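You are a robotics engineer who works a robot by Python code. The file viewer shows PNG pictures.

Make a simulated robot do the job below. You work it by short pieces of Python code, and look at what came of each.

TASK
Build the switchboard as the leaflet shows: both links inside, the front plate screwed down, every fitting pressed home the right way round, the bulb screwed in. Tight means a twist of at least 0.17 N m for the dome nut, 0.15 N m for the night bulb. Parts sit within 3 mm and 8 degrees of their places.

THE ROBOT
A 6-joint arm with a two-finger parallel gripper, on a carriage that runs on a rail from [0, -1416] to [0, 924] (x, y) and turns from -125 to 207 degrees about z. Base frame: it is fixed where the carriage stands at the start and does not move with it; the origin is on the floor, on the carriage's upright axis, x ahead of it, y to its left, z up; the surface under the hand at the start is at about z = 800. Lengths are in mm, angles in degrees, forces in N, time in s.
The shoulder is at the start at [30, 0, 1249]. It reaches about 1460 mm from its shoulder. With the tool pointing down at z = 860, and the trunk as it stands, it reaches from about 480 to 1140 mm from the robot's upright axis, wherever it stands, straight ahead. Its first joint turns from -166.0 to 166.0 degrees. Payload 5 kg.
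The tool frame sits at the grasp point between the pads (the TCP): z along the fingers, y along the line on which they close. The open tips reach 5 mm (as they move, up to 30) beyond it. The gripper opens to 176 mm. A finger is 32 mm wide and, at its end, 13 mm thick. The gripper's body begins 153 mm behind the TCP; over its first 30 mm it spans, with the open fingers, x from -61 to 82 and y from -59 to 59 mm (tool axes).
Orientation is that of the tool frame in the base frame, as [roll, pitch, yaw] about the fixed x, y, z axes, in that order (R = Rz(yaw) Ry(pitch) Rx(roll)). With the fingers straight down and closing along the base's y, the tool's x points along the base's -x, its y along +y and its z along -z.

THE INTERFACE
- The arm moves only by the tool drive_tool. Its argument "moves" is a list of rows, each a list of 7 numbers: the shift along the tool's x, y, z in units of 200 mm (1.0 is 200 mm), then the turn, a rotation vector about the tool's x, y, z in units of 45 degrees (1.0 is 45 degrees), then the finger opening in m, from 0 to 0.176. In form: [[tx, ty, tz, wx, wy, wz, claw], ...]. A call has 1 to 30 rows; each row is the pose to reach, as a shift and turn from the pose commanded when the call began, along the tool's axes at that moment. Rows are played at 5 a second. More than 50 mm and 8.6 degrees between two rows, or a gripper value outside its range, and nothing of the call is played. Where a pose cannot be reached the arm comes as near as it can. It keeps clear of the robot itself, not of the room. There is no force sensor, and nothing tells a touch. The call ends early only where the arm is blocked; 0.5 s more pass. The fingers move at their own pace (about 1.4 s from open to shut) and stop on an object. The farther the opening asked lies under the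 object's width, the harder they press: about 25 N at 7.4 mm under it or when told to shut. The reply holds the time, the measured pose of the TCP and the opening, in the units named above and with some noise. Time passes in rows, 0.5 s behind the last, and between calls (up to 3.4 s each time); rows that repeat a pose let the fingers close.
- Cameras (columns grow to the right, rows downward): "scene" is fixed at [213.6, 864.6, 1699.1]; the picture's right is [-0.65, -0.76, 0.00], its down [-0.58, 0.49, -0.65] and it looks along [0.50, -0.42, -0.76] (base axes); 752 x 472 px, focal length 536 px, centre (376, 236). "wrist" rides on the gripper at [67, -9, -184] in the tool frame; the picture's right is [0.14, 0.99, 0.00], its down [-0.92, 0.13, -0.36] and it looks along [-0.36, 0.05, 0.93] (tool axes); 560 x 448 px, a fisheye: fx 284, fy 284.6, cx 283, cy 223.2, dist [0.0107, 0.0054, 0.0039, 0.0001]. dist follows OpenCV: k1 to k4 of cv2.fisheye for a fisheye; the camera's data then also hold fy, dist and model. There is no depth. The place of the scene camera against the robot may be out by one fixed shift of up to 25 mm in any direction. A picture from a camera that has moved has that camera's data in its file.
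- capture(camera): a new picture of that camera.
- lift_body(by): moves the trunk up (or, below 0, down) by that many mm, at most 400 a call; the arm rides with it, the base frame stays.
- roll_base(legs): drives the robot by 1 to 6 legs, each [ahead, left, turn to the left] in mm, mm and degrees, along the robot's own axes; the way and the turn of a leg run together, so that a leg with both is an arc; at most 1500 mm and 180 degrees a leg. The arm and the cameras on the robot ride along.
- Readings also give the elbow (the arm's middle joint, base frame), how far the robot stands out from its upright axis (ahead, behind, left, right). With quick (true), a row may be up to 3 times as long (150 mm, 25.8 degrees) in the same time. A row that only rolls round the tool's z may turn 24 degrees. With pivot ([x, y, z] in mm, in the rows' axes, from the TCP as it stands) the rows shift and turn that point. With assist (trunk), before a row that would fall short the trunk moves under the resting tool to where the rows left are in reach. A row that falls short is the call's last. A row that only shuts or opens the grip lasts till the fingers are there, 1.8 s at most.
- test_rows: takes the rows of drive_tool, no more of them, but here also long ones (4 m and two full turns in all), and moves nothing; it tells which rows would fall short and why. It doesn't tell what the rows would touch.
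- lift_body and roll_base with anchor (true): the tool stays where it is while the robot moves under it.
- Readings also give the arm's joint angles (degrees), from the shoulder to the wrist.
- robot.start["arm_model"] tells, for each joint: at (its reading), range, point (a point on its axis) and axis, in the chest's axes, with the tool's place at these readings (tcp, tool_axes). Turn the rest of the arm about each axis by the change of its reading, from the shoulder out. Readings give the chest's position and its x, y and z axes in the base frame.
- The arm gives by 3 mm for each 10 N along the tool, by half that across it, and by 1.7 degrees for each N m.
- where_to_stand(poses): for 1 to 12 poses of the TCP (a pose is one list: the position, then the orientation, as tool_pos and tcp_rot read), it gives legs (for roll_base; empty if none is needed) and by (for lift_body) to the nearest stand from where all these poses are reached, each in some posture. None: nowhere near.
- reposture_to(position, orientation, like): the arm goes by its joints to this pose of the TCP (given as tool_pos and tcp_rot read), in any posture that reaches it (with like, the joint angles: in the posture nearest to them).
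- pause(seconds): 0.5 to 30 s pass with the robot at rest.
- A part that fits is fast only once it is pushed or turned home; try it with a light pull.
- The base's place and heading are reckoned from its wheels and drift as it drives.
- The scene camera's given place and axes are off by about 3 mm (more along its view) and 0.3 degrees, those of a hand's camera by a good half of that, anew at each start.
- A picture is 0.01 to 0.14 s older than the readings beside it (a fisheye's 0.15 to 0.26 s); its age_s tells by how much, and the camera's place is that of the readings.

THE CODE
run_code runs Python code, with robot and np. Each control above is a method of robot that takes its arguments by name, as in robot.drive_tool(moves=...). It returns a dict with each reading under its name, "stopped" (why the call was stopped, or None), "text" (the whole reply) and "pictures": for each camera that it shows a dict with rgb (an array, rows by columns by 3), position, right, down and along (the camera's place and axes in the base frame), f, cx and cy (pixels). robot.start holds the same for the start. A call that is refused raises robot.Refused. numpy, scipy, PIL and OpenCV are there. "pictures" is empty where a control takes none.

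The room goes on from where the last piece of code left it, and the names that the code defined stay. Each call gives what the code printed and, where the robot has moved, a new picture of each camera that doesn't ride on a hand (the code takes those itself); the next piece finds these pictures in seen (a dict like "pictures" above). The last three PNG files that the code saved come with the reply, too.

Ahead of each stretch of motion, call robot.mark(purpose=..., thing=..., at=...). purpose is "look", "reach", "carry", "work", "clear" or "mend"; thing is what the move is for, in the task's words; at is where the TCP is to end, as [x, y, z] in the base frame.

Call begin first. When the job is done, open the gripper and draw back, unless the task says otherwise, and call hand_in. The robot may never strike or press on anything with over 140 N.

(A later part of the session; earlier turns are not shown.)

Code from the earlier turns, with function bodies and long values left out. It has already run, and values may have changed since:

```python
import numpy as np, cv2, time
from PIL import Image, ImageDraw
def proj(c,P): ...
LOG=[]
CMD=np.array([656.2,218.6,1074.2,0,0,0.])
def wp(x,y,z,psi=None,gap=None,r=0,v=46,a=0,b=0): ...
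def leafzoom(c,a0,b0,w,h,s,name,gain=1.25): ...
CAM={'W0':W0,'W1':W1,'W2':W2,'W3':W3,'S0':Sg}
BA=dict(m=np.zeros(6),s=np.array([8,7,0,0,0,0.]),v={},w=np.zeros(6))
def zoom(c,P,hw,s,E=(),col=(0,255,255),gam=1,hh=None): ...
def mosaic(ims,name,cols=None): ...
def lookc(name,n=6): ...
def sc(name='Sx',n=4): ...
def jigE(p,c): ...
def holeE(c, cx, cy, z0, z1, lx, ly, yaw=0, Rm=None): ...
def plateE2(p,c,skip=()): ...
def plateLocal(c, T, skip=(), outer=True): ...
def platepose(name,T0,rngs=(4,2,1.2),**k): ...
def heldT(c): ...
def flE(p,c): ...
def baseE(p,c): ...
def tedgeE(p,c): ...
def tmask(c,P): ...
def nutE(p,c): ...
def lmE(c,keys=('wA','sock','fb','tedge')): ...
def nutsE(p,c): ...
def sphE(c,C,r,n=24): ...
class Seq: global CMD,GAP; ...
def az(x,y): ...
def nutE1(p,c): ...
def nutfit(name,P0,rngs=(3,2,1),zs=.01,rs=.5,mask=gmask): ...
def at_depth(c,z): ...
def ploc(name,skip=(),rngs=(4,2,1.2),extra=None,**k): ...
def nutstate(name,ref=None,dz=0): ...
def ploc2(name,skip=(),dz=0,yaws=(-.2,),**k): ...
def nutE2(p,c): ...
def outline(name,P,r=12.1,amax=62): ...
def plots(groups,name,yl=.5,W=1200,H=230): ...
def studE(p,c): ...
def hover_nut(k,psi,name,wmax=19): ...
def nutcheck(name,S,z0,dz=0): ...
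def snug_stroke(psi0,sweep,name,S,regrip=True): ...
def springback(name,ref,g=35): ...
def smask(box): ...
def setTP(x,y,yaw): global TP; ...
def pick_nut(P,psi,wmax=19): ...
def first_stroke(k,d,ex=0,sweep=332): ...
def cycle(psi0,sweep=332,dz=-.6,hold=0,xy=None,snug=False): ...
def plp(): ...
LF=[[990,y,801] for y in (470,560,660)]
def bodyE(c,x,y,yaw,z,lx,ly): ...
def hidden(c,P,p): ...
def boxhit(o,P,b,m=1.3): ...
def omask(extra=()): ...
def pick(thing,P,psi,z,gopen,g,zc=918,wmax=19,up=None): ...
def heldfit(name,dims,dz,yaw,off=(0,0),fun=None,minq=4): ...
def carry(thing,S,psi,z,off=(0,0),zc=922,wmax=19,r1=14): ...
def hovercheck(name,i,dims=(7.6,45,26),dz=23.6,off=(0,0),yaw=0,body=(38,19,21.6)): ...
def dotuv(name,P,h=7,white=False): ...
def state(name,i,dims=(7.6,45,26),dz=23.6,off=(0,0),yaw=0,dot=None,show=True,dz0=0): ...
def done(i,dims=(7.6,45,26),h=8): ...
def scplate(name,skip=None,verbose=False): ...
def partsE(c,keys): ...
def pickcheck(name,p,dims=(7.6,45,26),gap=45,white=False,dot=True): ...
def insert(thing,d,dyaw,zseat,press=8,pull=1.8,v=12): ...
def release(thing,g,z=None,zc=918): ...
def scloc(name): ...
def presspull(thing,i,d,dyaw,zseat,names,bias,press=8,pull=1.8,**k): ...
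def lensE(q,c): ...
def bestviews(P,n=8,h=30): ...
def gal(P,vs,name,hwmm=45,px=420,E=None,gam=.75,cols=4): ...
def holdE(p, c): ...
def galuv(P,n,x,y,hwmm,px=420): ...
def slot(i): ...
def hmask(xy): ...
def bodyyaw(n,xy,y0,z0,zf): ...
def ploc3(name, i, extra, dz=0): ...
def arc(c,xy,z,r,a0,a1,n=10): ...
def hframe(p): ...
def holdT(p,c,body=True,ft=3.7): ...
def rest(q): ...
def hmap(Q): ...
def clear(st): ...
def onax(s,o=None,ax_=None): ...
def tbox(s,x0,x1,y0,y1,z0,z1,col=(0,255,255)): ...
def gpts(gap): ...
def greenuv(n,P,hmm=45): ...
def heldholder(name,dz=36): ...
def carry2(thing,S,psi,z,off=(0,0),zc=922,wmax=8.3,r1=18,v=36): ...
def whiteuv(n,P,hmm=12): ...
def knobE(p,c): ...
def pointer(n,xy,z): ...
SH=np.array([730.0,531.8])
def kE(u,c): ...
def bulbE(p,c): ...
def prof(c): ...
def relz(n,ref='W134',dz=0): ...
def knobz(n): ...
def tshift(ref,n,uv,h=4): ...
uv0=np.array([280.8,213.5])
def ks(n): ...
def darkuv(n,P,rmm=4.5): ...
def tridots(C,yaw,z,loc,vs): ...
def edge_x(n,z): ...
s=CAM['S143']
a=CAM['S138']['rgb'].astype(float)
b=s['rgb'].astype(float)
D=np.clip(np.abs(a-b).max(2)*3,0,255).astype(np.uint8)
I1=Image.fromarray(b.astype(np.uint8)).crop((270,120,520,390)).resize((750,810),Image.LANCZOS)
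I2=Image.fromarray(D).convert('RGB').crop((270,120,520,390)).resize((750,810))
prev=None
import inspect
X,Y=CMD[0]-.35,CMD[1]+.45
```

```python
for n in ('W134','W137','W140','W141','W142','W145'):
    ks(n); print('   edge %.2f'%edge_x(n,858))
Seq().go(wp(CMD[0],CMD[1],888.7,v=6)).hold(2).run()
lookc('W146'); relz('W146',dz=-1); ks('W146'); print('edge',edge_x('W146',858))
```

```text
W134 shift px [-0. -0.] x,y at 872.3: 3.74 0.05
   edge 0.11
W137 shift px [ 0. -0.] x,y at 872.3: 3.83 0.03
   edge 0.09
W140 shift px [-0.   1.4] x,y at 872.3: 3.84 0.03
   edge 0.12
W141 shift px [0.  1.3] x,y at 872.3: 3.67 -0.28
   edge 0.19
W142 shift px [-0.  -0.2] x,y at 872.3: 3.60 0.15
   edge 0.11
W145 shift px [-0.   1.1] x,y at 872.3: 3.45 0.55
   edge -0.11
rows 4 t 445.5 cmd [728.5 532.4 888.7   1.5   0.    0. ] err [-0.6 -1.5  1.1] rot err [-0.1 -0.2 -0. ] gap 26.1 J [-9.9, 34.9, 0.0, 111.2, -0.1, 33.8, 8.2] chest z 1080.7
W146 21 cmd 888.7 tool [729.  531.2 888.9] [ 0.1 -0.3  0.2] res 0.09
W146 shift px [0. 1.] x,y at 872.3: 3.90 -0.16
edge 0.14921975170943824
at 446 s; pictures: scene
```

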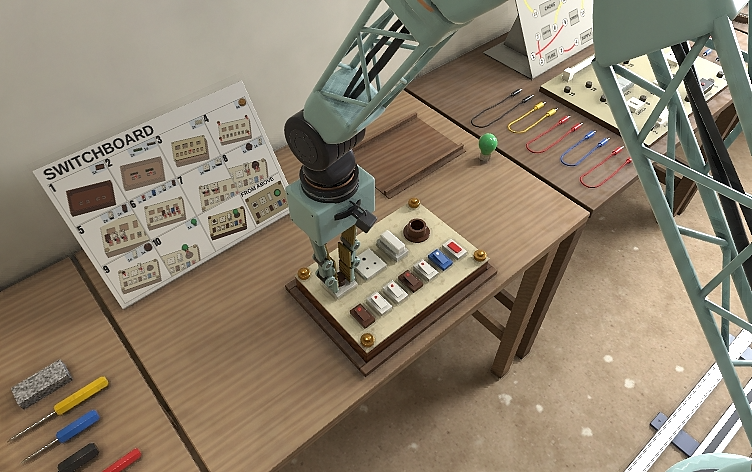

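```python
import re
ns=sorted([n for n in CAM if re.fullmatch(r'W\d+',n)],key=lambda n:int(n[1:]))
for n in ns[-75:]:
    c=CAM[n]
    try: print(n,np.round(c['cmd'][:4],1),c['toolp'].round(2),'give %.2f'%(c['toolp'][2]-c['cmd'][2]))
    except Exception as e: print(n,e)
for n in ('W140','W141','W145','W146'): print(n,[float('%.3f'%v) for v in tshift('W134',n,uv0)])
print(LOG[-1])
```

```text
W72 [599.5 278.1 898.  153. ] [598.7 277.7 897.5] give -0.53
W73 [ 600.4  278.4  884.  -179. ] [599.9 278.5 885.6] give 1.61
W74 [ 600.4  278.4  882.6 -179. ] [599.6 278.6 881.4] give -1.18
W75 [ 600.4  278.4  882.6 -179.3] [599.6 278.6 882.1] give -0.54
W76 [ 600.4  278.4  882.6 -179.3] [599.6 278.5 882.1] give -0.46
W77 [697.4 630.4 852.8 -83.5] [697.4 630.4 852.8] give 0.00
W78 [645.8 543.7 906.5  -0.4] [646.8 542.7 905.9] give -0.63
W79 [645.9 544.5 875.5  -0.6] [647.  543.7 883.1] give 7.63
W80 [645.9 544.5 885.4  -0.6] [646.4 543.7 883.4] give -2.05
W81 [782.8 645.9 852.5 -87.9] [782.6 645.9 854.7] give 2.16
W82 [644.9 502.5 907.5 -90. ] [644.6 501.8 906.7] give -0.84
W83 [644.7 503.6 874.7 -89.8] [645.4 503.1 882.7] give 7.99
W84 [644.3 503.6 869.8 -89.8] [645.3 503.1 882.4] give 12.63
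W85 [644.7 503.6 885.3 -89.8] [644.9 502.9 882.3] give -3.00
W86 [596.8 778.  852.3   3.7] [596.8 778.  852.3] give 0.00
W87 [645.  462.6 908.   90.3] [644.9 462.4 908. ] give -0.05
W88 [645.1 462.3 884.7  90.1] [644.9 462.8 880.9] give -3.77
W89 [678.5 708.4 852.3 -36. ] [678.5 708.4 852.3] give 0.00
W90 [645.3 422.7 908.   90.2] [645.4 422.5 907.5] give -0.49
W91 [645.3 422.9 873.4  90.4] [645.2 422.9 880.1] give 6.68
W92 [645.3 422.9 882.3  90.4] [645.2 422.9 880.1] give -2.15
W93 [649.9 822.3 852.8 -12.9] [649.9 822.3 852.8] give 0.00
W94 [645.3 383.7 908.   90.2] [645.2 383.2 909.2] give 1.23
W95 [645.5 384.2 873.4  90.1] [645.6 384.  880.7] give 7.28
W96 [645.5 384.2 882.5  90.1] [645.6 384.  880.8] give -1.73
W97 [916.1 839.9 852.8  34. ] [916.1 839.9 852.8] give 0.00
W98 [645.9 303.5 908.    0.3] [646.7 303.2 908.7] give 0.72
W99 [645.3 303.6 873.4   0.3] [646.3 303.2 881.5] give 8.14
W100 [645.3 303.6 883.1   0.3] [646.4 303.3 881.6] give -1.50
W101 [914.5 699.8 852.8  51.1] [914.5 699.8 852.8] give 0.00
W102 [645.1 343.  908.  -89.7] [645.  342.4 908.2] give 0.25
W103 [645.2 343.5 873.4 -89.8] [644.9 342.8 881.1] give 7.68
W104 [645.2 343.5 882.8 -89.8] [645.  342.9 881.1] give -1.62
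W105 [775.9 823.6 853.2 -71.6] [775.9 823.6 853.2] give 0.00
W106 [729.8 531.7 908.5  90.2] [730.4 531.4 908.6] give 0.08
W107 [729.6 532.1 873.3  90.2] [730.2 532.2 880.9] give 7.62
W108 [729.6 532.1 882.5  90.2] [730.1 532.2 881. ] give -1.57
W109 [804.8 716.2 853.2  14.9] [804.8 716.2 853.2] give 0.00
W110 [729.9 459.1 908.5 -89.8] [729.8 458.6 907.9] give -0.62
W111 [730.1 459.4 874.  -89.8] [730.1 458.7 882.1] give 8.09
W112 [730.1 459.4 884.3 -89.8] [730.1 458.7 882.1] give -2.17
W113 [809.3 187.3 851.  -59.9] [809.3 187.3 851. ] give 0.00
W114 [730.2 395.3 906.  -90.1] [729.9 394.4 906.4] give 0.38
W115 [730.5 395.9 875.5 -90.2] [730.1 395.  884.4] give 8.88
W116 [730.5 395.9 886.2 -90.2] [730.  395.  884.4] give -1.80
W117 [ 688.9    7.3  854.5 -125.5] [688.9   7.3 854.5] give 0.00
W118 [730.6 327.5 911.5 -89.8] [730.6 327.1 911.2] give -0.30
W119 [717.  128.2 864.2  68.9] [715.3 125.8 863.8] give -0.42
W120 [705.4  96.4 842.4  70.8] [705.   94.8 843.7] give 1.28
W121 [703. 105. 893.  80.] [703. 105. 893.] give 0.00
W122 [730.8 327.6 908.5  90.2] [731.  327.3 907.7] give -0.76
W123 [730.5 327.4 878.3  90.4] [730.8 327.5 884.9] give 6.57
W124 [730.5 327.4 887.   90.4] [730.8 327.5 884.9] give -2.12
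W125 [703.6 179.9 845.   45.7] [703.6 179.9 845. ] give 0.00
W126 [730.4 395.6 912.   90.1] [730.5 394.9 912. ] give -0.03
W127 [702.4 177.2 844.2 -46. ] [702.4 177.2 844.2] give 0.00
W128 [730.8 395.8 911.5   0.2] [730.9 395.9 911.5] give -0.03
W129 [731.1 395.6 887.7   0.4] [731.5 396.  896.6] give 8.88
W130 [731.1 395.6 898.1   0.4] [731.5 396.  896.7] give -1.41
W131 [890.5 550.6 832.5 128. ] [890.5 550.6 832.5] give 0.00
W132 [729.3 531.8 904.    1.5] [729.6 531.4 903.4] give -0.62
W133 [729.  531.9 895.    1.5] [729.2 531.4 897. ] give 1.98
W134 [729.  531.9 884.    1.5] [729.3 531.6 889.9] give 5.91
W135 [729.  531.9 891.9   1.5] [729.2 531.7 890.4] give -1.47
W136 [729.  531.9 893.3   1.5] [729.1 531.5 894.3] give 0.99
W137 [729.  531.9 882.5   1.5] [729.5 531.6 889.8] give 7.28
W138 [729.  531.9 890.9   1.5] [729.4 531.6 890.9] give 0.03
W139 [729.  531.9 892.1   1.5] [729.5 531.6 891.9] give -0.19
W140 [728.7 531.9 877.5   1.5] [729.5 531.5 886.7] give 9.22
W141 [728.9 531.9 888.5   1.5] [729.1 531.2 887.5] give -0.95
W142 [728.9 531.9 891.    1.5] [729.1 531.7 890.8] give -0.16
W143 [728.9 531.9 916.    1.5] [729.5 531.2 915.3] give -0.67
W144 [728.6 532.4 904.    1.5] [728.9 532.  904.2] give 0.22
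W145 [728.6 532.4 877.5   1.5] [729.2 532.1 887. ] give 9.46
W146 [728.6 532.4 888.7   1.5] [729.  531.2 888.9] give 0.19
W140 [-0.023, 1.346]
W141 [0.007, 1.331]
W145 [-0.004, 1.134]
W146 [0.01, 1.039]
(array([728.5, 532.4, 888.7,   1.5,   0. ,   0. ]), 10, {'stopped': None, 'text': "clock: 445.5\ntool_pos: [727.9, 530.9, 889.8]\ntcp_rot: [-179.9, 0.2, -178.5]\nfinger_gap: 26.1\njoint angles: [-9.9, 34.9, 0.0, 111.2, -0.1, 33.8, 8.2]\nelbow: [433.3, 477.8, 1586.8]\njoints allow a turn about the tool's z of: [160.0, -180.0]\ntrunk travel left (down, up): [-46.0, 304.0]\nrobot x, y, heading: [0.4, 411.0, -0.1]\nstands out: [792.0, 247.0, 743.0, 2057.0]\nchest position: [0.3, 412.2, 1080.7]\nchest axes: [[1.0, -0.0028, -0.0001], [0.0028, 1.0, 0.0], [0.0001, 0.0, 1.0]]", 'clock': 445.5, 'tool_pos': [727.9, 530.9, 889.8], 'tcp_rot': [-179.9, 0.2, -178.5], 'finger_gap': 26.1, 'joint angles': [-9.9, 34.9, 0.0, 111.2, -0.1, 33.8, 8.2], 'elbow': [433.3, 477.8, 1586.8], "joints allow a turn about the tool's z of": [160.0, -180.0], 'trunk travel left (down, up)': [-46.0, 304.0], 'robot x, y, heading': [0.4, 411.0, -0.1], 'stands out': [792.0, 247.0, 743.0, 2057.0], 'chest position': [0.3, 412.2, 1080.7], 'chest axes': [[1.0, -0.0028, -0.0001], [0.0028, 1.0, 0.0], [0.0001, 0.0, 1.0]]})
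at 446 s; pictures: none, as the robot has not moved
```

```python
c=CAM['W134']; S=slot(7)
pts={'cornerL':[S[0]-24.5,S[1]-24.5,858],'cornerR':[S[0]-24.5,S[1]+24.5,858],'edge':[S[0]-24.5,S[1],858]}
for k,P in pts.items(): print(k,proj(c,np.array([P])))
for n in ('W133','W134','W135','W136','W137','W138','W139','W140','W141','W142','W143','W144','W145','W146'):
    out=[]
    for k,P in pts.items():
        u=np.array(proj(c,np.array([P]))).ravel()
        try: out.append(tshift('W134',n,u))
        except Exception as e: out.append(np.array([np.nan,np.nan]))
    print(n,'hand z %.2f'%CAM[n]['toolp'][2],'knob %.2f %.2f'%tuple(tshift('W134',n,uv0)),' | '.join('%.2f %.2f'%tuple(o) for o in out),'edge %.2f'%edge_x(n,858))
mosaic([zoom(n,[SH[0],SH[1],860],50,5,[],gam=.7) for n in ('W134','W136','W145','W146')],'m.png')
```

```text
cornerL [[255.4 167.9]]
cornerR [[317.7 178.3]]
edge [[286.8 172.9]]
W133 hand z 896.98 knob 0.01 -0.03 0.95 -0.55 | -0.72 -1.31 | 0.46 -0.95 edge 0.21
W134 hand z 889.91 knob -0.00 -0.00 0.00 -0.00 | 0.00 0.00 | -0.00 -0.00 edge 0.11
W135 hand z 890.43 knob -0.01 -0.01 -0.15 0.64 | -0.31 0.03 | -0.44 0.04 edge 0.18
W136 hand z 894.29 knob 0.00 -0.02 0.37 -0.05 | -0.60 -0.67 | -0.07 -0.87 edge 0.12
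W137 hand z 889.78 knob 0.00 -0.00 -0.00 0.08 | 0.18 -0.07 | 0.71 -0.03 edge 0.09
W138 hand z 890.93 knob 0.01 -0.02 -0.06 0.15 | -0.07 -0.19 | 1.17 0.04 edge 0.15
W139 hand z 891.91 knob 0.00 -0.02 0.11 0.21 | -0.19 -0.32 | -0.18 -0.39 edge 0.12
W140 hand z 886.72 knob -0.02 1.35 -0.38 1.04 | 0.54 0.59 | -0.28 0.51 edge 0.12
W141 hand z 887.55 knob 0.01 1.33 0.09 1.14 | 0.61 1.15 | -2.34 0.46 edge 0.19
W142 hand z 890.84 knob -0.01 -0.23 -0.18 0.62 | -0.35 0.08 | -0.24 0.06 edge 0.11
W143 hand z 915.33 knob -0.02 -0.27 -0.26 0.08 | -0.57 -0.43 | 1.65 -0.30 edge 0.98
W144 hand z 904.22 knob -0.01 -0.28 -0.26 0.44 | -0.45 -0.33 | -1.02 -0.36 edge 1.55
W145 hand z 886.96 knob -0.00 1.13 -0.47 1.34 | 0.29 0.55 | -1.31 0.25 edge -0.11
W146 hand z 888.89 knob 0.01 1.04 -0.42 1.07 | 0.11 0.54 | -0.81 0.25 edge 0.15
at 446 s; pictures: m.png
```

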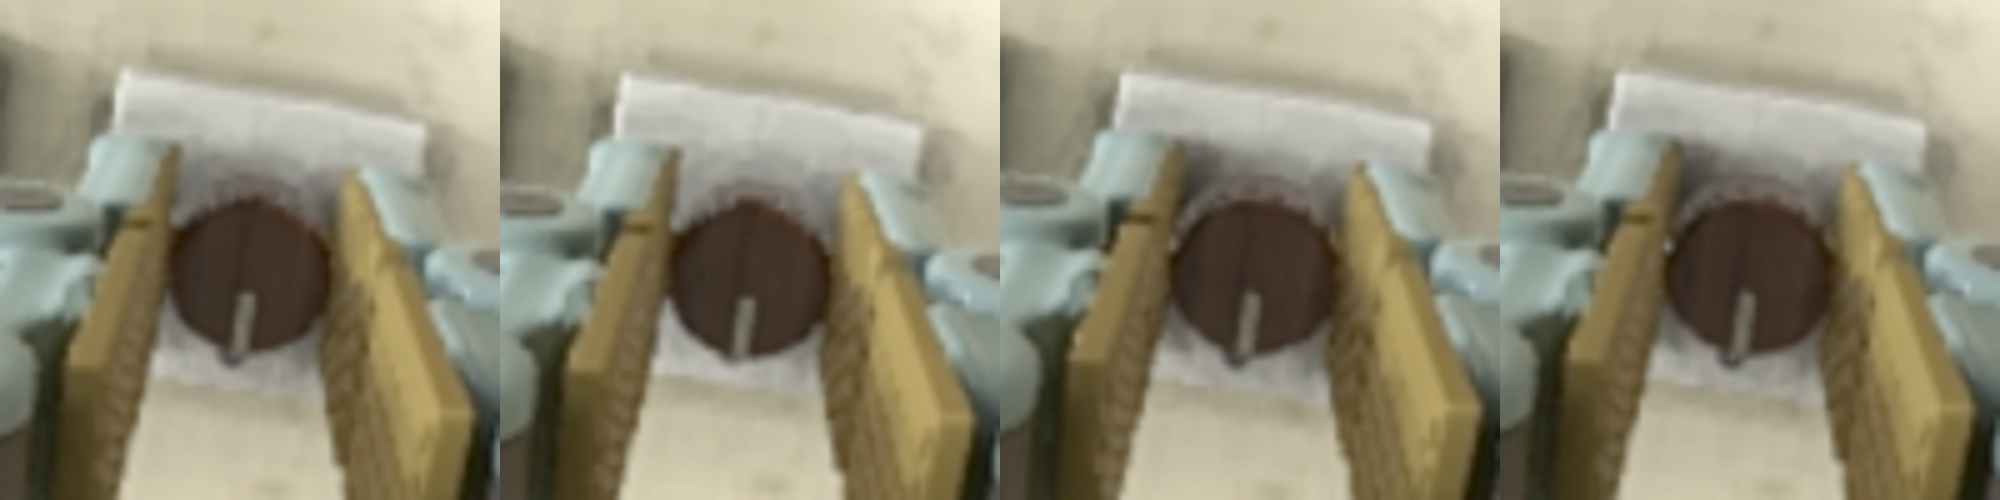

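```python
robot.mark(purpose='mend',thing='regulator',at=[728.8,532.0,886.8])
Seq().go(wp(728.8,532.0,886,r=.5,v=4),wp(728.8,532.0,871,v=5)).hold(2).run()
lookc('W147'); relz('W147',dz=15.5); ks('W147'); print('edge',edge_x('W147',858), tshift('W134','W147',uv0))
```

```text
rows 6 t 446.8 cmd [728.8 532.  871.    1.5   0.    0. ] err [-0.1 -1.9 16. ] rot err [ 0.  -0.2  0. ] gap 26.1 J [-9.9, 35.3, 0.0, 111.1, 0.0, 33.6, 8.1] chest z 1081.3
W147 21 cmd 871.0 tool [729.5 531.6 886.6] [ 0.1 -0.3  0.1] res 0.07
W147 shift px [0.1 1.1] x,y at 872.3: 3.57 0.19
edge 0.19329003918073795 [0.1 1.1]
at 447 s; pictures: scene
```

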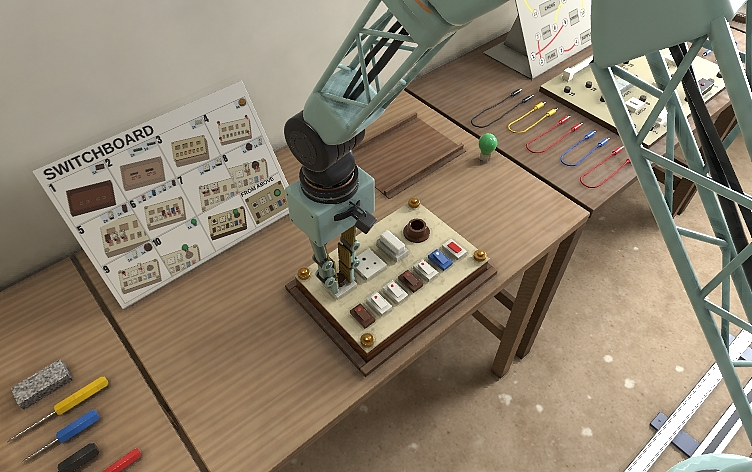

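```python
Seq().go(wp(CMD[0],CMD[1],888.2,v=7)).hold(2).run()
lookc('W148'); relz('W148',dz=-1); ks('W148'); print('edge',edge_x('W148',858))
for n in ('W145','W146','W147','W148'):
    out=[tshift('W134',n,np.array(proj(CAM['W134'],np.array([P]))).ravel()) for P in pts.values()]
    print(n,'hand',['%.2f'%v for v in CAM[n]['toolp']],'knob %.2f %.2f'%tuple(tshift('W134',n,uv0)),' | '.join('%.2f %.2f'%tuple(o) for o in out))
```

```text
rows 5 t 447.9 cmd [728.8 532.  888.2   1.5   0.    0. ] err [ 0.4 -1.2  0.1] rot err [-0.2 -0.   0.2] gap 26.1 J [-9.9, 35.0, 0.0, 111.1, -0.2, 33.9, 8.3] chest z 1080.9
W148 21 cmd 888.2 tool [729.3 531.4 887.7] [-0.  -0.2  0.1] res 0.09
W148 shift px [0.1 1.1] x,y at 872.3: 3.78 0.02
edge 0.1749880222913589
W145 hand ['729.16', '532.06', '886.96'] knob -0.00 1.13 -0.47 1.34 | 0.29 0.55 | -1.31 0.25
W146 hand ['729.02', '531.25', '888.89'] knob 0.01 1.04 -0.42 1.07 | 0.11 0.54 | -0.81 0.25
W147 hand ['729.45', '531.62', '886.62'] knob 0.10 1.11 -0.66 1.32 | 0.22 0.60 | -0.82 0.56
W148 hand ['729.31', '531.44', '887.71'] knob 0.10 1.11 -0.20 1.14 | 0.35 0.60 | -1.05 0.48
at 448 s; pictures: scene
```

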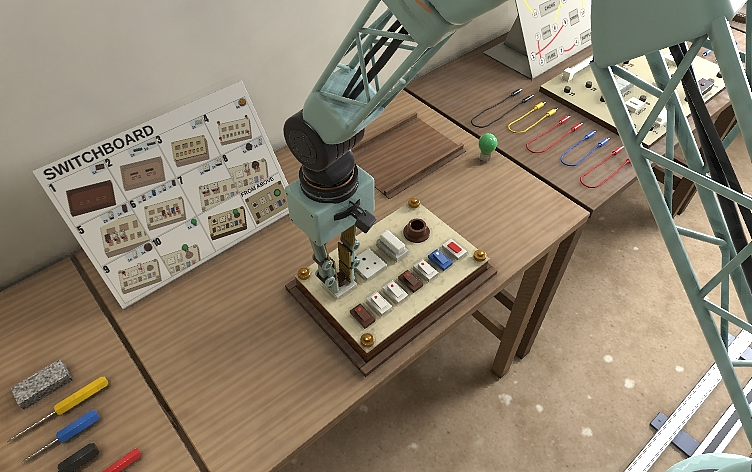

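```python
Seq().go(wp(CMD[0],CMD[1],889.15,v=2)).hold(2).run()
lookc('W149'); relz('W149',dz=-1); ks('W149'); print('edge',edge_x('W149',858))
for n in ('W147','W148','W149'):
    out=[tshift('W134',n,np.array(proj(CAM['W134'],np.array([P]))).ravel()) for P in pts.values()]
    print(n,'hand',['%.2f'%v for v in CAM[n]['toolp']],'knob %.2f %.2f'%tuple(tshift('W134',n,uv0)),' | '.join('%.2f %.2f'%tuple(o) for o in out))
```

```text
rows 3 t 448.6 cmd [728.8 532.  889.1   1.5   0.    0. ] err [-0.4 -0.5  1.6] rot err [-0.2 -0.   0.2] gap 26.1 J [-9.9, 34.9, 0.0, 111.1, -0.2, 34.0, 8.3] chest z 1081.0
W149 21 cmd 889.2 tool [729.2 531.5 889.3] [-0.  -0.2  0.1] res 0.06
W149 shift px [0.1 1.1] x,y at 872.3: 4.29 0.15
edge 0.14548991012145507
W147 hand ['729.45', '531.62', '886.62'] knob 0.10 1.11 -0.66 1.32 | 0.22 0.60 | -0.82 0.56
W148 hand ['729.31', '531.44', '887.71'] knob 0.10 1.11 -0.20 1.14 | 0.35 0.60 | -1.05 0.48
W149 hand ['729.25', '531.50', '889.32'] knob 0.09 1.10 -0.09 0.81 | 0.22 0.26 | -0.88 0.30
at 449 s; pictures: scene
```

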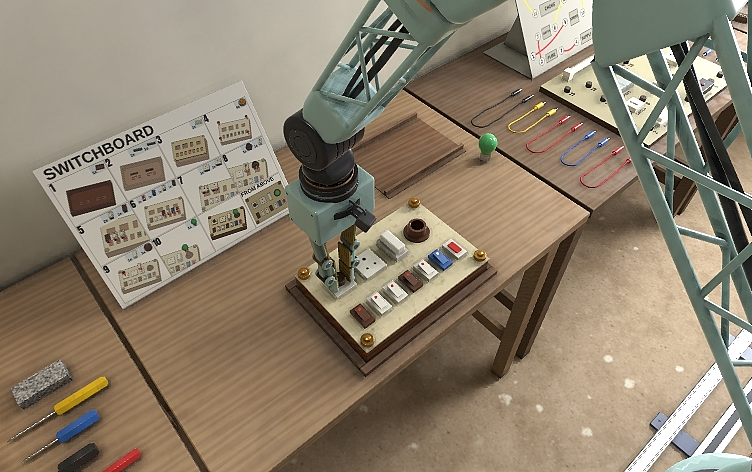

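```python
for e in LOG[-26:]:
    r=e[2]; print(np.round(e[0][:4],2).tolist(),e[1],'t',r['clock'],r['tool_pos'],r['tcp_rot'],r['finger_gap'],r['stopped'])
for n in ['W%d'%i for i in range(132,150)]:
    v=BA['v'][n]; print(n,np.round(v,2).tolist(), CAM[n].get('clock'))
```

```text
[730.38, 395.55, 912.0, 90.1] 44 t 412.2 [730.8, 393.5, 912.1] [179.9, -0.2, -89.9] 44.1 None
[702.38, 177.2, 844.2, -46.0] 8 t 415.5 [701.6, 174.7, 843.2] [-179.9, 0.1, 134.1] 22.2 None
[705.38, 199.2, 900.0, -38.0] 8 t 417.3 [703.9, 197.0, 899.2] [-179.9, -0.2, 142.0] 22.2 None
[730.78, 395.75, 911.5, 0.2] 8 t 419.9 [729.6, 393.3, 911.1] [179.9, 0.0, 179.9] 22.2 None
[731.08, 395.55, 887.7, 0.4] 8 t 421.4 [732.0, 394.5, 896.3] [179.9, 0.2, -179.5] 22.2 None
[731.08, 395.55, 898.08, 0.4] 8 t 422.3 [732.0, 394.5, 896.4] [179.8, 0.1, -179.5] 22.2 None
[731.08, 395.55, 898.08, 0.4] 32 t 423.1 [730.6, 394.0, 898.6] [-179.8, -0.2, -179.6] 32.2 None
[890.46, 550.56, 832.5, 128.0] 10 t 426.4 [890.0, 548.6, 833.2] [179.9, -0.1, -52.0] 26.1 None
[729.3, 531.8, 904.0, 1.5] 10 t 429.7 [730.1, 530.6, 904.6] [-179.9, 0.0, -178.6] 26.1 None
[729.0, 531.9, 895.0, 1.5] 10 t 430.6 [728.9, 530.8, 895.1] [-179.9, -0.1, -178.4] 26.1 None
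[729.0, 531.9, 884.0, 1.5] 10 t 431.7 [728.6, 530.4, 889.8] [-179.9, 0.0, -178.4] 26.1 None
[729.0, 531.9, 891.9, 1.5] 10 t 432.6 [728.4, 530.5, 890.3] [-179.9, -0.1, -178.4] 26.1 None
[729.0, 531.9, 893.3, 1.5] 10 t 433.3 [728.8, 530.4, 892.4] [-179.9, -0.1, -178.4] 26.1 None
[729.0, 531.9, 882.5, 1.5] 10 t 434.4 [729.2, 532.0, 890.4] [-179.9, 0.0, -178.4] 26.1 None
[729.0, 531.9, 890.9, 1.5] 10 t 435.3 [729.5, 530.3, 891.5] [-179.9, -0.1, -178.4] 26.1 None
[729.0, 531.9, 892.1, 1.5] 10 t 436.0 [729.1, 531.6, 892.0] [-179.9, -0.1, -178.4] 26.1 None
[728.7, 531.9, 877.5, 1.5] 10 t 437.7 [729.7, 530.8, 887.8] [180.0, 0.0, -178.4] 26.1 None
[728.9, 531.9, 888.5, 1.5] 10 t 438.6 [729.1, 530.4, 887.6] [-179.9, -0.1, -178.4] 26.1 None
[728.9, 531.9, 891.0, 1.5] 10 t 440.5 [730.6, 530.8, 892.7] [180.0, -0.2, -178.4] 26.1 None
[728.9, 531.9, 916.0, 1.5] 10 t 441.6 [728.9, 530.8, 917.1] [-179.9, -0.1, -178.4] 26.1 None
[728.55, 532.35, 904.0, 1.5] 10 t 442.9 [729.2, 531.9, 904.0] [-179.9, -0.1, -178.4] 26.1 None
[728.55, 532.35, 877.5, 1.5] 10 t 444.6 [728.9, 530.4, 887.6] [-179.9, 0.3, -178.5] 26.1 None
[728.55, 532.35, 888.7, 1.5] 10 t 445.5 [727.9, 530.9, 889.8] [-179.9, 0.2, -178.5] 26.1 None
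[728.8, 532.0, 871.0, 1.5] 10 t 446.8 [728.7, 530.1, 887.0] [180.0, 0.2, -178.5] 26.1 None
[728.8, 532.0, 888.2, 1.5] 10 t 447.9 [729.2, 530.8, 888.3] [-179.8, 0.0, -178.3] 26.1 None
[728.8, 532.0, 889.15, 1.5] 10 t 448.6 [728.4, 531.5, 890.8] [-179.8, 0.0, -178.3] 26.1 None
W132 [0.31, -0.38, -0.62, -0.05, -0.01, 0.16] None
W133 [0.23, -0.48, 1.98, -0.01, -0.16, 0.11] None
W134 [0.32, -0.33, 5.91, 0.01, -0.33, 0.13] None
W135 [0.19, -0.23, -1.47, -0.01, -0.18, 0.14] None
W136 [0.08, -0.37, 0.99, 0.04, -0.27, 0.12] None
W137 [0.48, -0.34, 7.28, 0.03, -0.25, 0.14] None
W138 [0.41, -0.29, 0.03, 0.0, -0.23, 0.14] None
W139 [0.46, -0.32, -0.19, -0.01, -0.09, 0.13] None
W140 [0.77, -0.38, 9.22, 0.14, -0.37, 0.16] None
W141 [0.17, -0.73, -0.95, 0.06, -0.21, 0.14] None
W142 [0.19, -0.23, -0.16, -0.01, -0.15, 0.16] None
W143 [0.56, -0.65, -0.67, 0.01, -0.24, 0.15] None
W144 [0.31, -0.35, 0.22, 0.07, -0.23, 0.13] None
W145 [0.61, -0.29, 9.46, 0.05, -0.37, 0.15] None
W146 [0.47, -1.1, 0.19, 0.07, -0.34, 0.16] None
W147 [0.65, -0.38, 15.62, 0.15, -0.28, 0.15] None
W148 [0.51, -0.56, -0.49, -0.02, -0.17, 0.14] None
W149 [0.45, -0.5, 0.17, -0.0, -0.24, 0.15] None
at 449 s; pictures: none, as the robot has not moved
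```

```python
robot.mark(purpose='mend',thing='knob',at=[728.9,531.9,902])
Seq().go(wp(728.9,531.9,893,r=.5,v=2),wp(728.9,531.9,902,v=5)).hold(2).run()
lookc('W150'); relz('W150',dz=0); ks('W150'); print('edge',edge_x('W150',858))
mosaic([zoom(n,[SH[0],SH[1],860],50,6,[],gam=.7) for n in ('W132','W150')],'m.png')
```

```text
rows 6 t 449.9 cmd [728.9 531.9 902.    1.5   0.    0. ] err [ 0.1 -2.2  0. ] rot err [-0.2 -0.   0.2] gap 26.1 J [-9.9, 34.1, 0.0, 110.7, -0.2, 35.3, 8.3] chest z 1081.0
W150 21 cmd 902.0 tool [729.1 531.4 902.4] [ 0.1 -0.2  0.1] res 0.10
W150 shift px [0.1 1.1] x,y at 872.3: 8.73 0.78
edge 0.21203087171204515
at 450 s; pictures: scene, m.png
```

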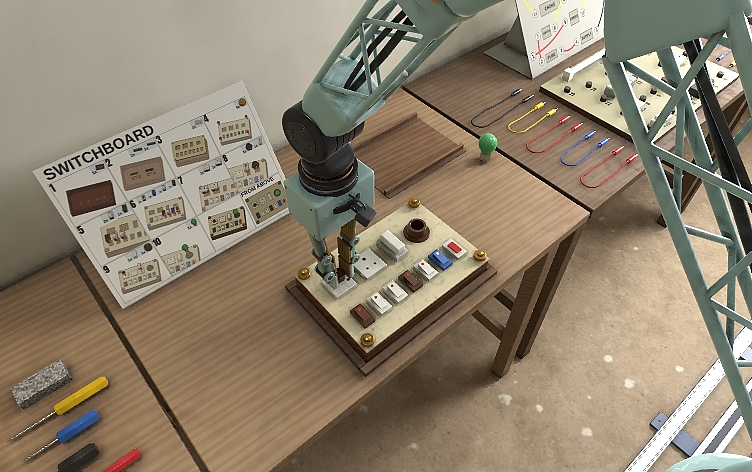

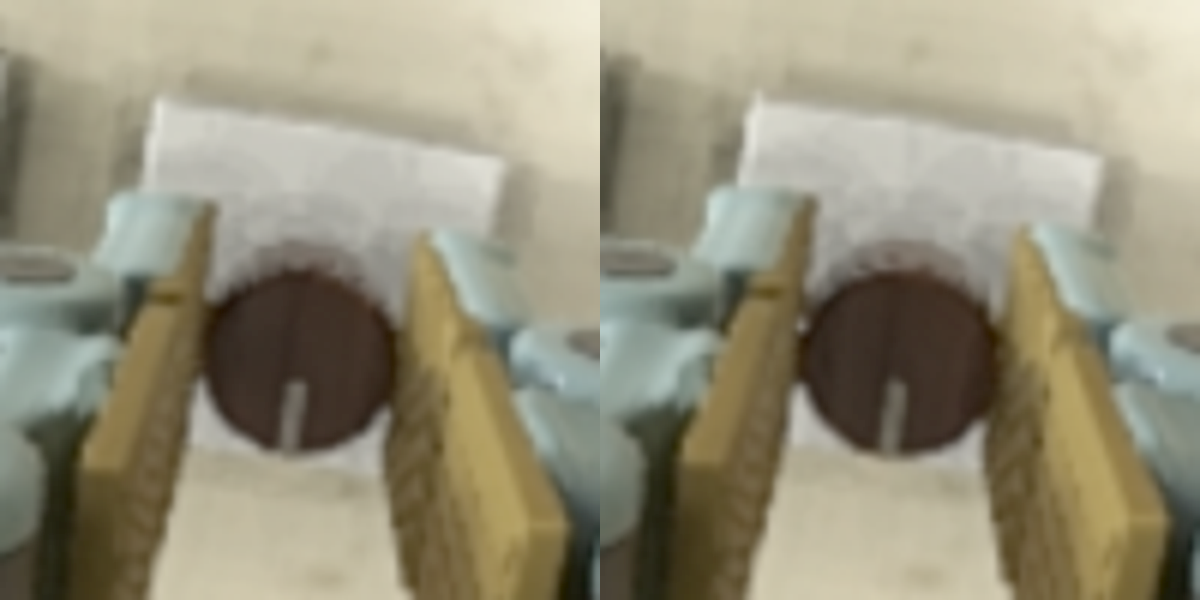

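```python
robot.mark(purpose='work',thing='knob',at=[729.0,531.9,887.8])
Seq().go(wp(729.0,531.9,894,r=.5,v=4),wp(729.0,531.9,880.7,v=4)).hold(3).run()
lookc('W151'); c=relz('W151',dz=6.5); ks('W151'); print('edge',edge_x('W151',858))
if c['toolp'][2]<888.2:
    Seq().go(wp(729.0,531.9,887,r=.3,v=4),wp(729.0,531.9,889.1,v=1.2)).hold(2).run()
    lookc('W152'); relz('W152',dz=-1); ks('W152'); print('edge',edge_x('W152',858))
```

```text
rows 9 t 451.8 cmd [729.  531.9 880.7   1.5   0.    0. ] err [-0.5 -0.9  6.4] rot err [-0.1 -0.   0.2] gap 26.1 J [-9.9, 35.2, 0.0, 111.0, -0.1, 33.8, 8.2] chest z 1081.1
W151 21 cmd 880.7 tool [729.6 531.5 886.6] [ 0.1 -0.2  0.1] res 0.08
W151 shift px [0.1 1.1] x,y at 872.3: 3.66 0.00
edge 0.11299186640258085
rows 6 t 453.1 cmd [729.  531.9 889.1   1.5   0.    0. ] err [-0.2 -0.2 -1. ] rot err [-0.2 -0.   0.2] gap 26.1 J [-9.9, 35.0, 0.0, 111.1, -0.1, 33.9, 8.2] chest z 1081.0
W152 21 cmd 889.1 tool [729.4 531.3 888.8] [ 0.  -0.1  0.1] res 0.07
W152 shift px [0.1 1.1] x,y at 872.3: 4.21 -0.09
edge 0.18057371065617644
at 453 s; pictures: scene
```

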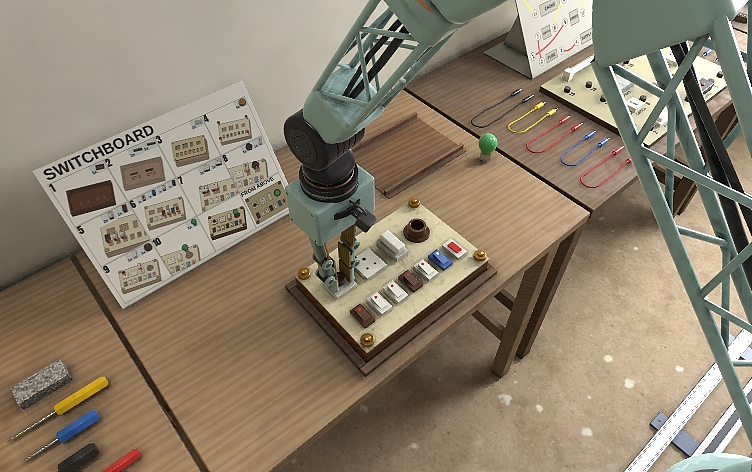

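```python
robot.mark(purpose='mend',thing='knob',at=[729.0,531.9,891])
Seq().go(wp(729.0,531.9,886.2,v=3)).grip(33).go(wp(729.0,531.9,891.5,v=6)).grip(10).hold(2).run()
lookc('W153'); c=relz('W153',dz=0); ks('W153'); print('edge',edge_x('W153',858))
z1=c['toolp'][2]
Seq().go(wp(729.0,531.9,z1+1.8,v=1.5)).hold(2).run()
lookc('W154'); c=relz('W154',dz=-1); ks('W154'); print('edge',edge_x('W154',858),'rose %.2f'%(c['toolp'][2]-z1))
```

```text
rows 6 t 454.8 cmd [729.  531.9 891.5   1.5   0.    0. ] err [-1.3 -1.  -0.9] rot err [-0.1 -0.   0.2] gap 26.1 J [-9.9, 34.8, 0.0, 111.0, 0.0, 34.2, 8.1] chest z 1081.0
W153 21 cmd 891.5 tool [729.3 531.3 891.4] [ 0.1 -0.2  0.1] res 0.08
W153 shift px [-0.   0.9] x,y at 872.3: 4.91 -0.02
edge 0.09679060591020061
rows 4 t 455.7 cmd [729.  531.9 893.2   1.5   0.    0. ] err [-0.7 -2.4 -1.3] rot err [-0.1 -0.   0.2] gap 26.1 J [-9.9, 34.7, 0.0, 111.0, 0.0, 34.3, 8.2] chest z 1081.0
W154 21 cmd 893.2 tool [729.2 531.3 892.7] [ 0.1 -0.1  0.1] res 0.05
W154 shift px [0.  0.9] x,y at 872.3: 5.25 0.07
edge 0.12369806362801228 rose 1.31
at 456 s; pictures: scene
```

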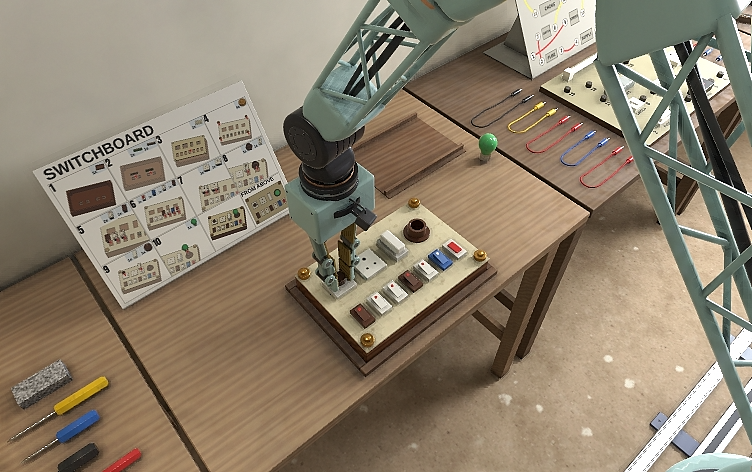

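```python
robot.mark(purpose='mend',thing='knob',at=[729.0,531.9,887])
Seq().go(wp(729.0,531.9,877.5,v=4)).hold(2).run()
lookc('W155'); c=relz('W155',dz=9); ks('W155'); print('edge',edge_x('W155',858))
Seq().go(wp(729.0,531.9,886.2,v=5)).grip(34).hold(2).run()
lookc('W156'); c=relz('W156',dz=0); ks('W156'); print('edge',edge_x('W156',858))
mosaic([zoom(n,[SH[0],SH[1],860],50,6,[],gam=.7) for n in ('W155','W156')],'m.png')
```

```text
rows 6 t 457.0 cmd [729.  531.9 877.5   1.5   0.    0. ] err [ 0.3 -1.   9.6] rot err [-0.1 -0.1  0.2] gap 26.1 J [-9.9, 35.2, 0.0, 111.0, 0.0, 33.7, 8.1] chest z 1082.0
W155 21 cmd 877.5 tool [729.5 531.5 886.7] [ 0.1 -0.3  0.2] res 0.08
W155 shift px [-0.   1.2] x,y at 872.3: 3.77 -0.04
edge 0.12685319363708913
rows 5 t 458.5 cmd [729.  531.9 886.2   1.5   0.    0. ] err [ 0.3 -0.9  1.3] rot err [-0.1 -0.   0.2] gap 33.4 J [-9.9, 35.1, 0.0, 111.1, 0.0, 33.8, 8.1] chest z 1080.8
W156 21 cmd 886.2 tool [729.6 531.5 887.1] [ 0.1 -0.2  0.1] res 0.06
W156 shift px [0.1 1.1] x,y at 872.3: 3.81 0.15
edge 0.13307511274763328
at 459 s; pictures: scene, m.png
```

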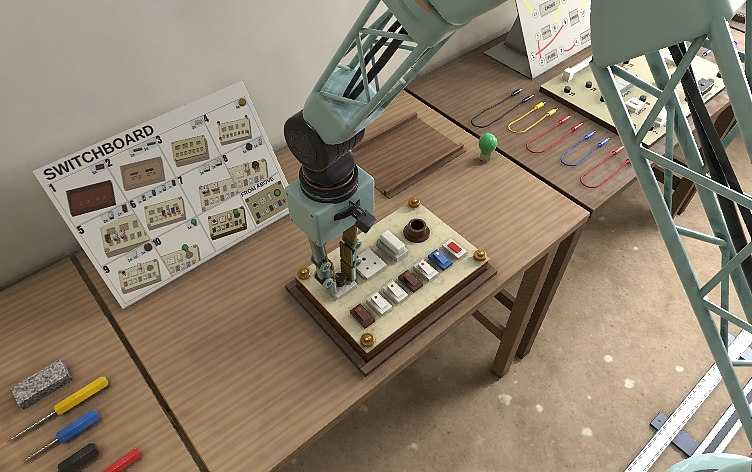

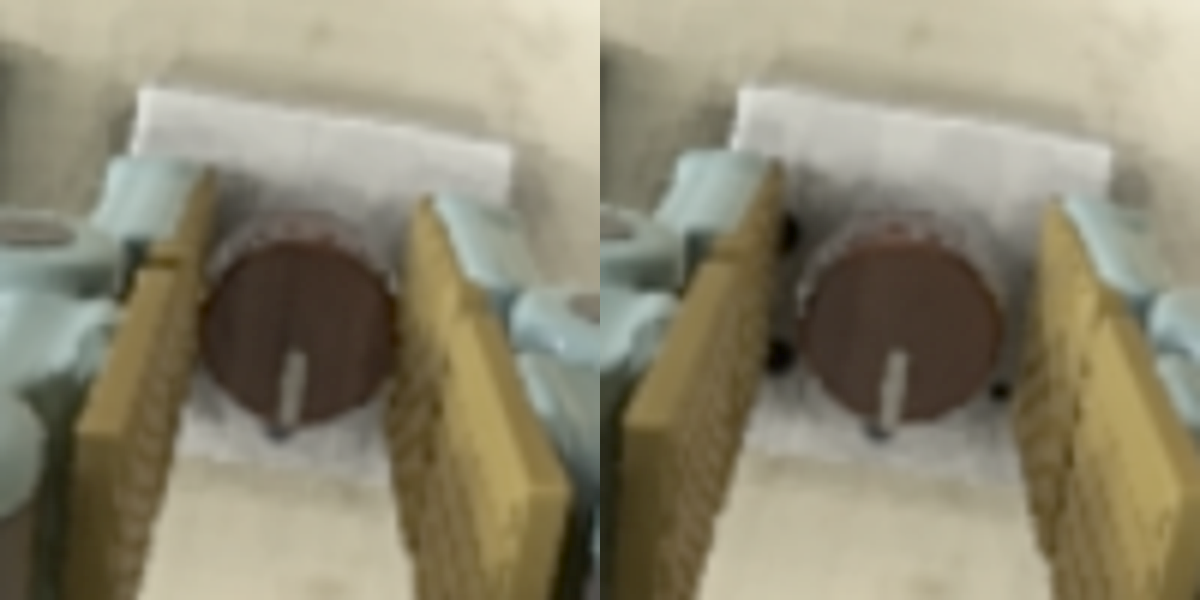

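```python
import os,glob
fs=sorted(glob.glob('*.png'),key=os.path.getmtime); print(os.getcwd(),len(fs)); print([f for f in fs if not re.fullmatch(r'[WS]\d+.*\.png',f)])
for n in ns[:14]:
    c=CAM[n]; print(n,np.round(c['cmd'],0))
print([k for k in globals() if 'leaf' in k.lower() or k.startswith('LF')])
```

```text
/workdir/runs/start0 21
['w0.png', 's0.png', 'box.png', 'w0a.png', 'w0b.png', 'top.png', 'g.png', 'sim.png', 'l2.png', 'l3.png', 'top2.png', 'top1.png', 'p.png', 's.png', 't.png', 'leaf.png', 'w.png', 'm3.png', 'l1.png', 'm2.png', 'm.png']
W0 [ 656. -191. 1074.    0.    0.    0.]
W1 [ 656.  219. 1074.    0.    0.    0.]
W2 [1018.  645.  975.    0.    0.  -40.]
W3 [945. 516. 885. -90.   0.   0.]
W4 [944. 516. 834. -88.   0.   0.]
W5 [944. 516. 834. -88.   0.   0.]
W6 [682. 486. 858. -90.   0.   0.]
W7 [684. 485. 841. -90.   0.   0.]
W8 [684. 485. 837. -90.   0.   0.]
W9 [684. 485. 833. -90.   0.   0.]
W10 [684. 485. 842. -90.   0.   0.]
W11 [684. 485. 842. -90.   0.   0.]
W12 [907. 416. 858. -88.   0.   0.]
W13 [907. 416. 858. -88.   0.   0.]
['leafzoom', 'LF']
at 459 s; pictures: none, as the robot has not moved
```

```python
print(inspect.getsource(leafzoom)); print(type(LF),np.shape(LF) if not isinstance(LF,dict) else LF.keys())
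from PIL import Image
im=Image.fromarray(CAM['W2']['rgb'].astype(np.uint8)); im.resize((im.width*3,im.height*3),Image.BICUBIC).save('m.png')
Image.open('leaf.png').save('m2.png'); Image.open('l1.png').save('m3.png')
```

```text
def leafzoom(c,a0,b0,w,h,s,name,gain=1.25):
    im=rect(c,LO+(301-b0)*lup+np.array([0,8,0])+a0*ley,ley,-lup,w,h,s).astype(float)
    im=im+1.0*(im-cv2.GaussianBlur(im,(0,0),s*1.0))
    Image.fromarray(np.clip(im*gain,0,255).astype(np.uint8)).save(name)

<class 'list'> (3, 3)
at 459 s; pictures: m.png, m2.png, m3.png
```

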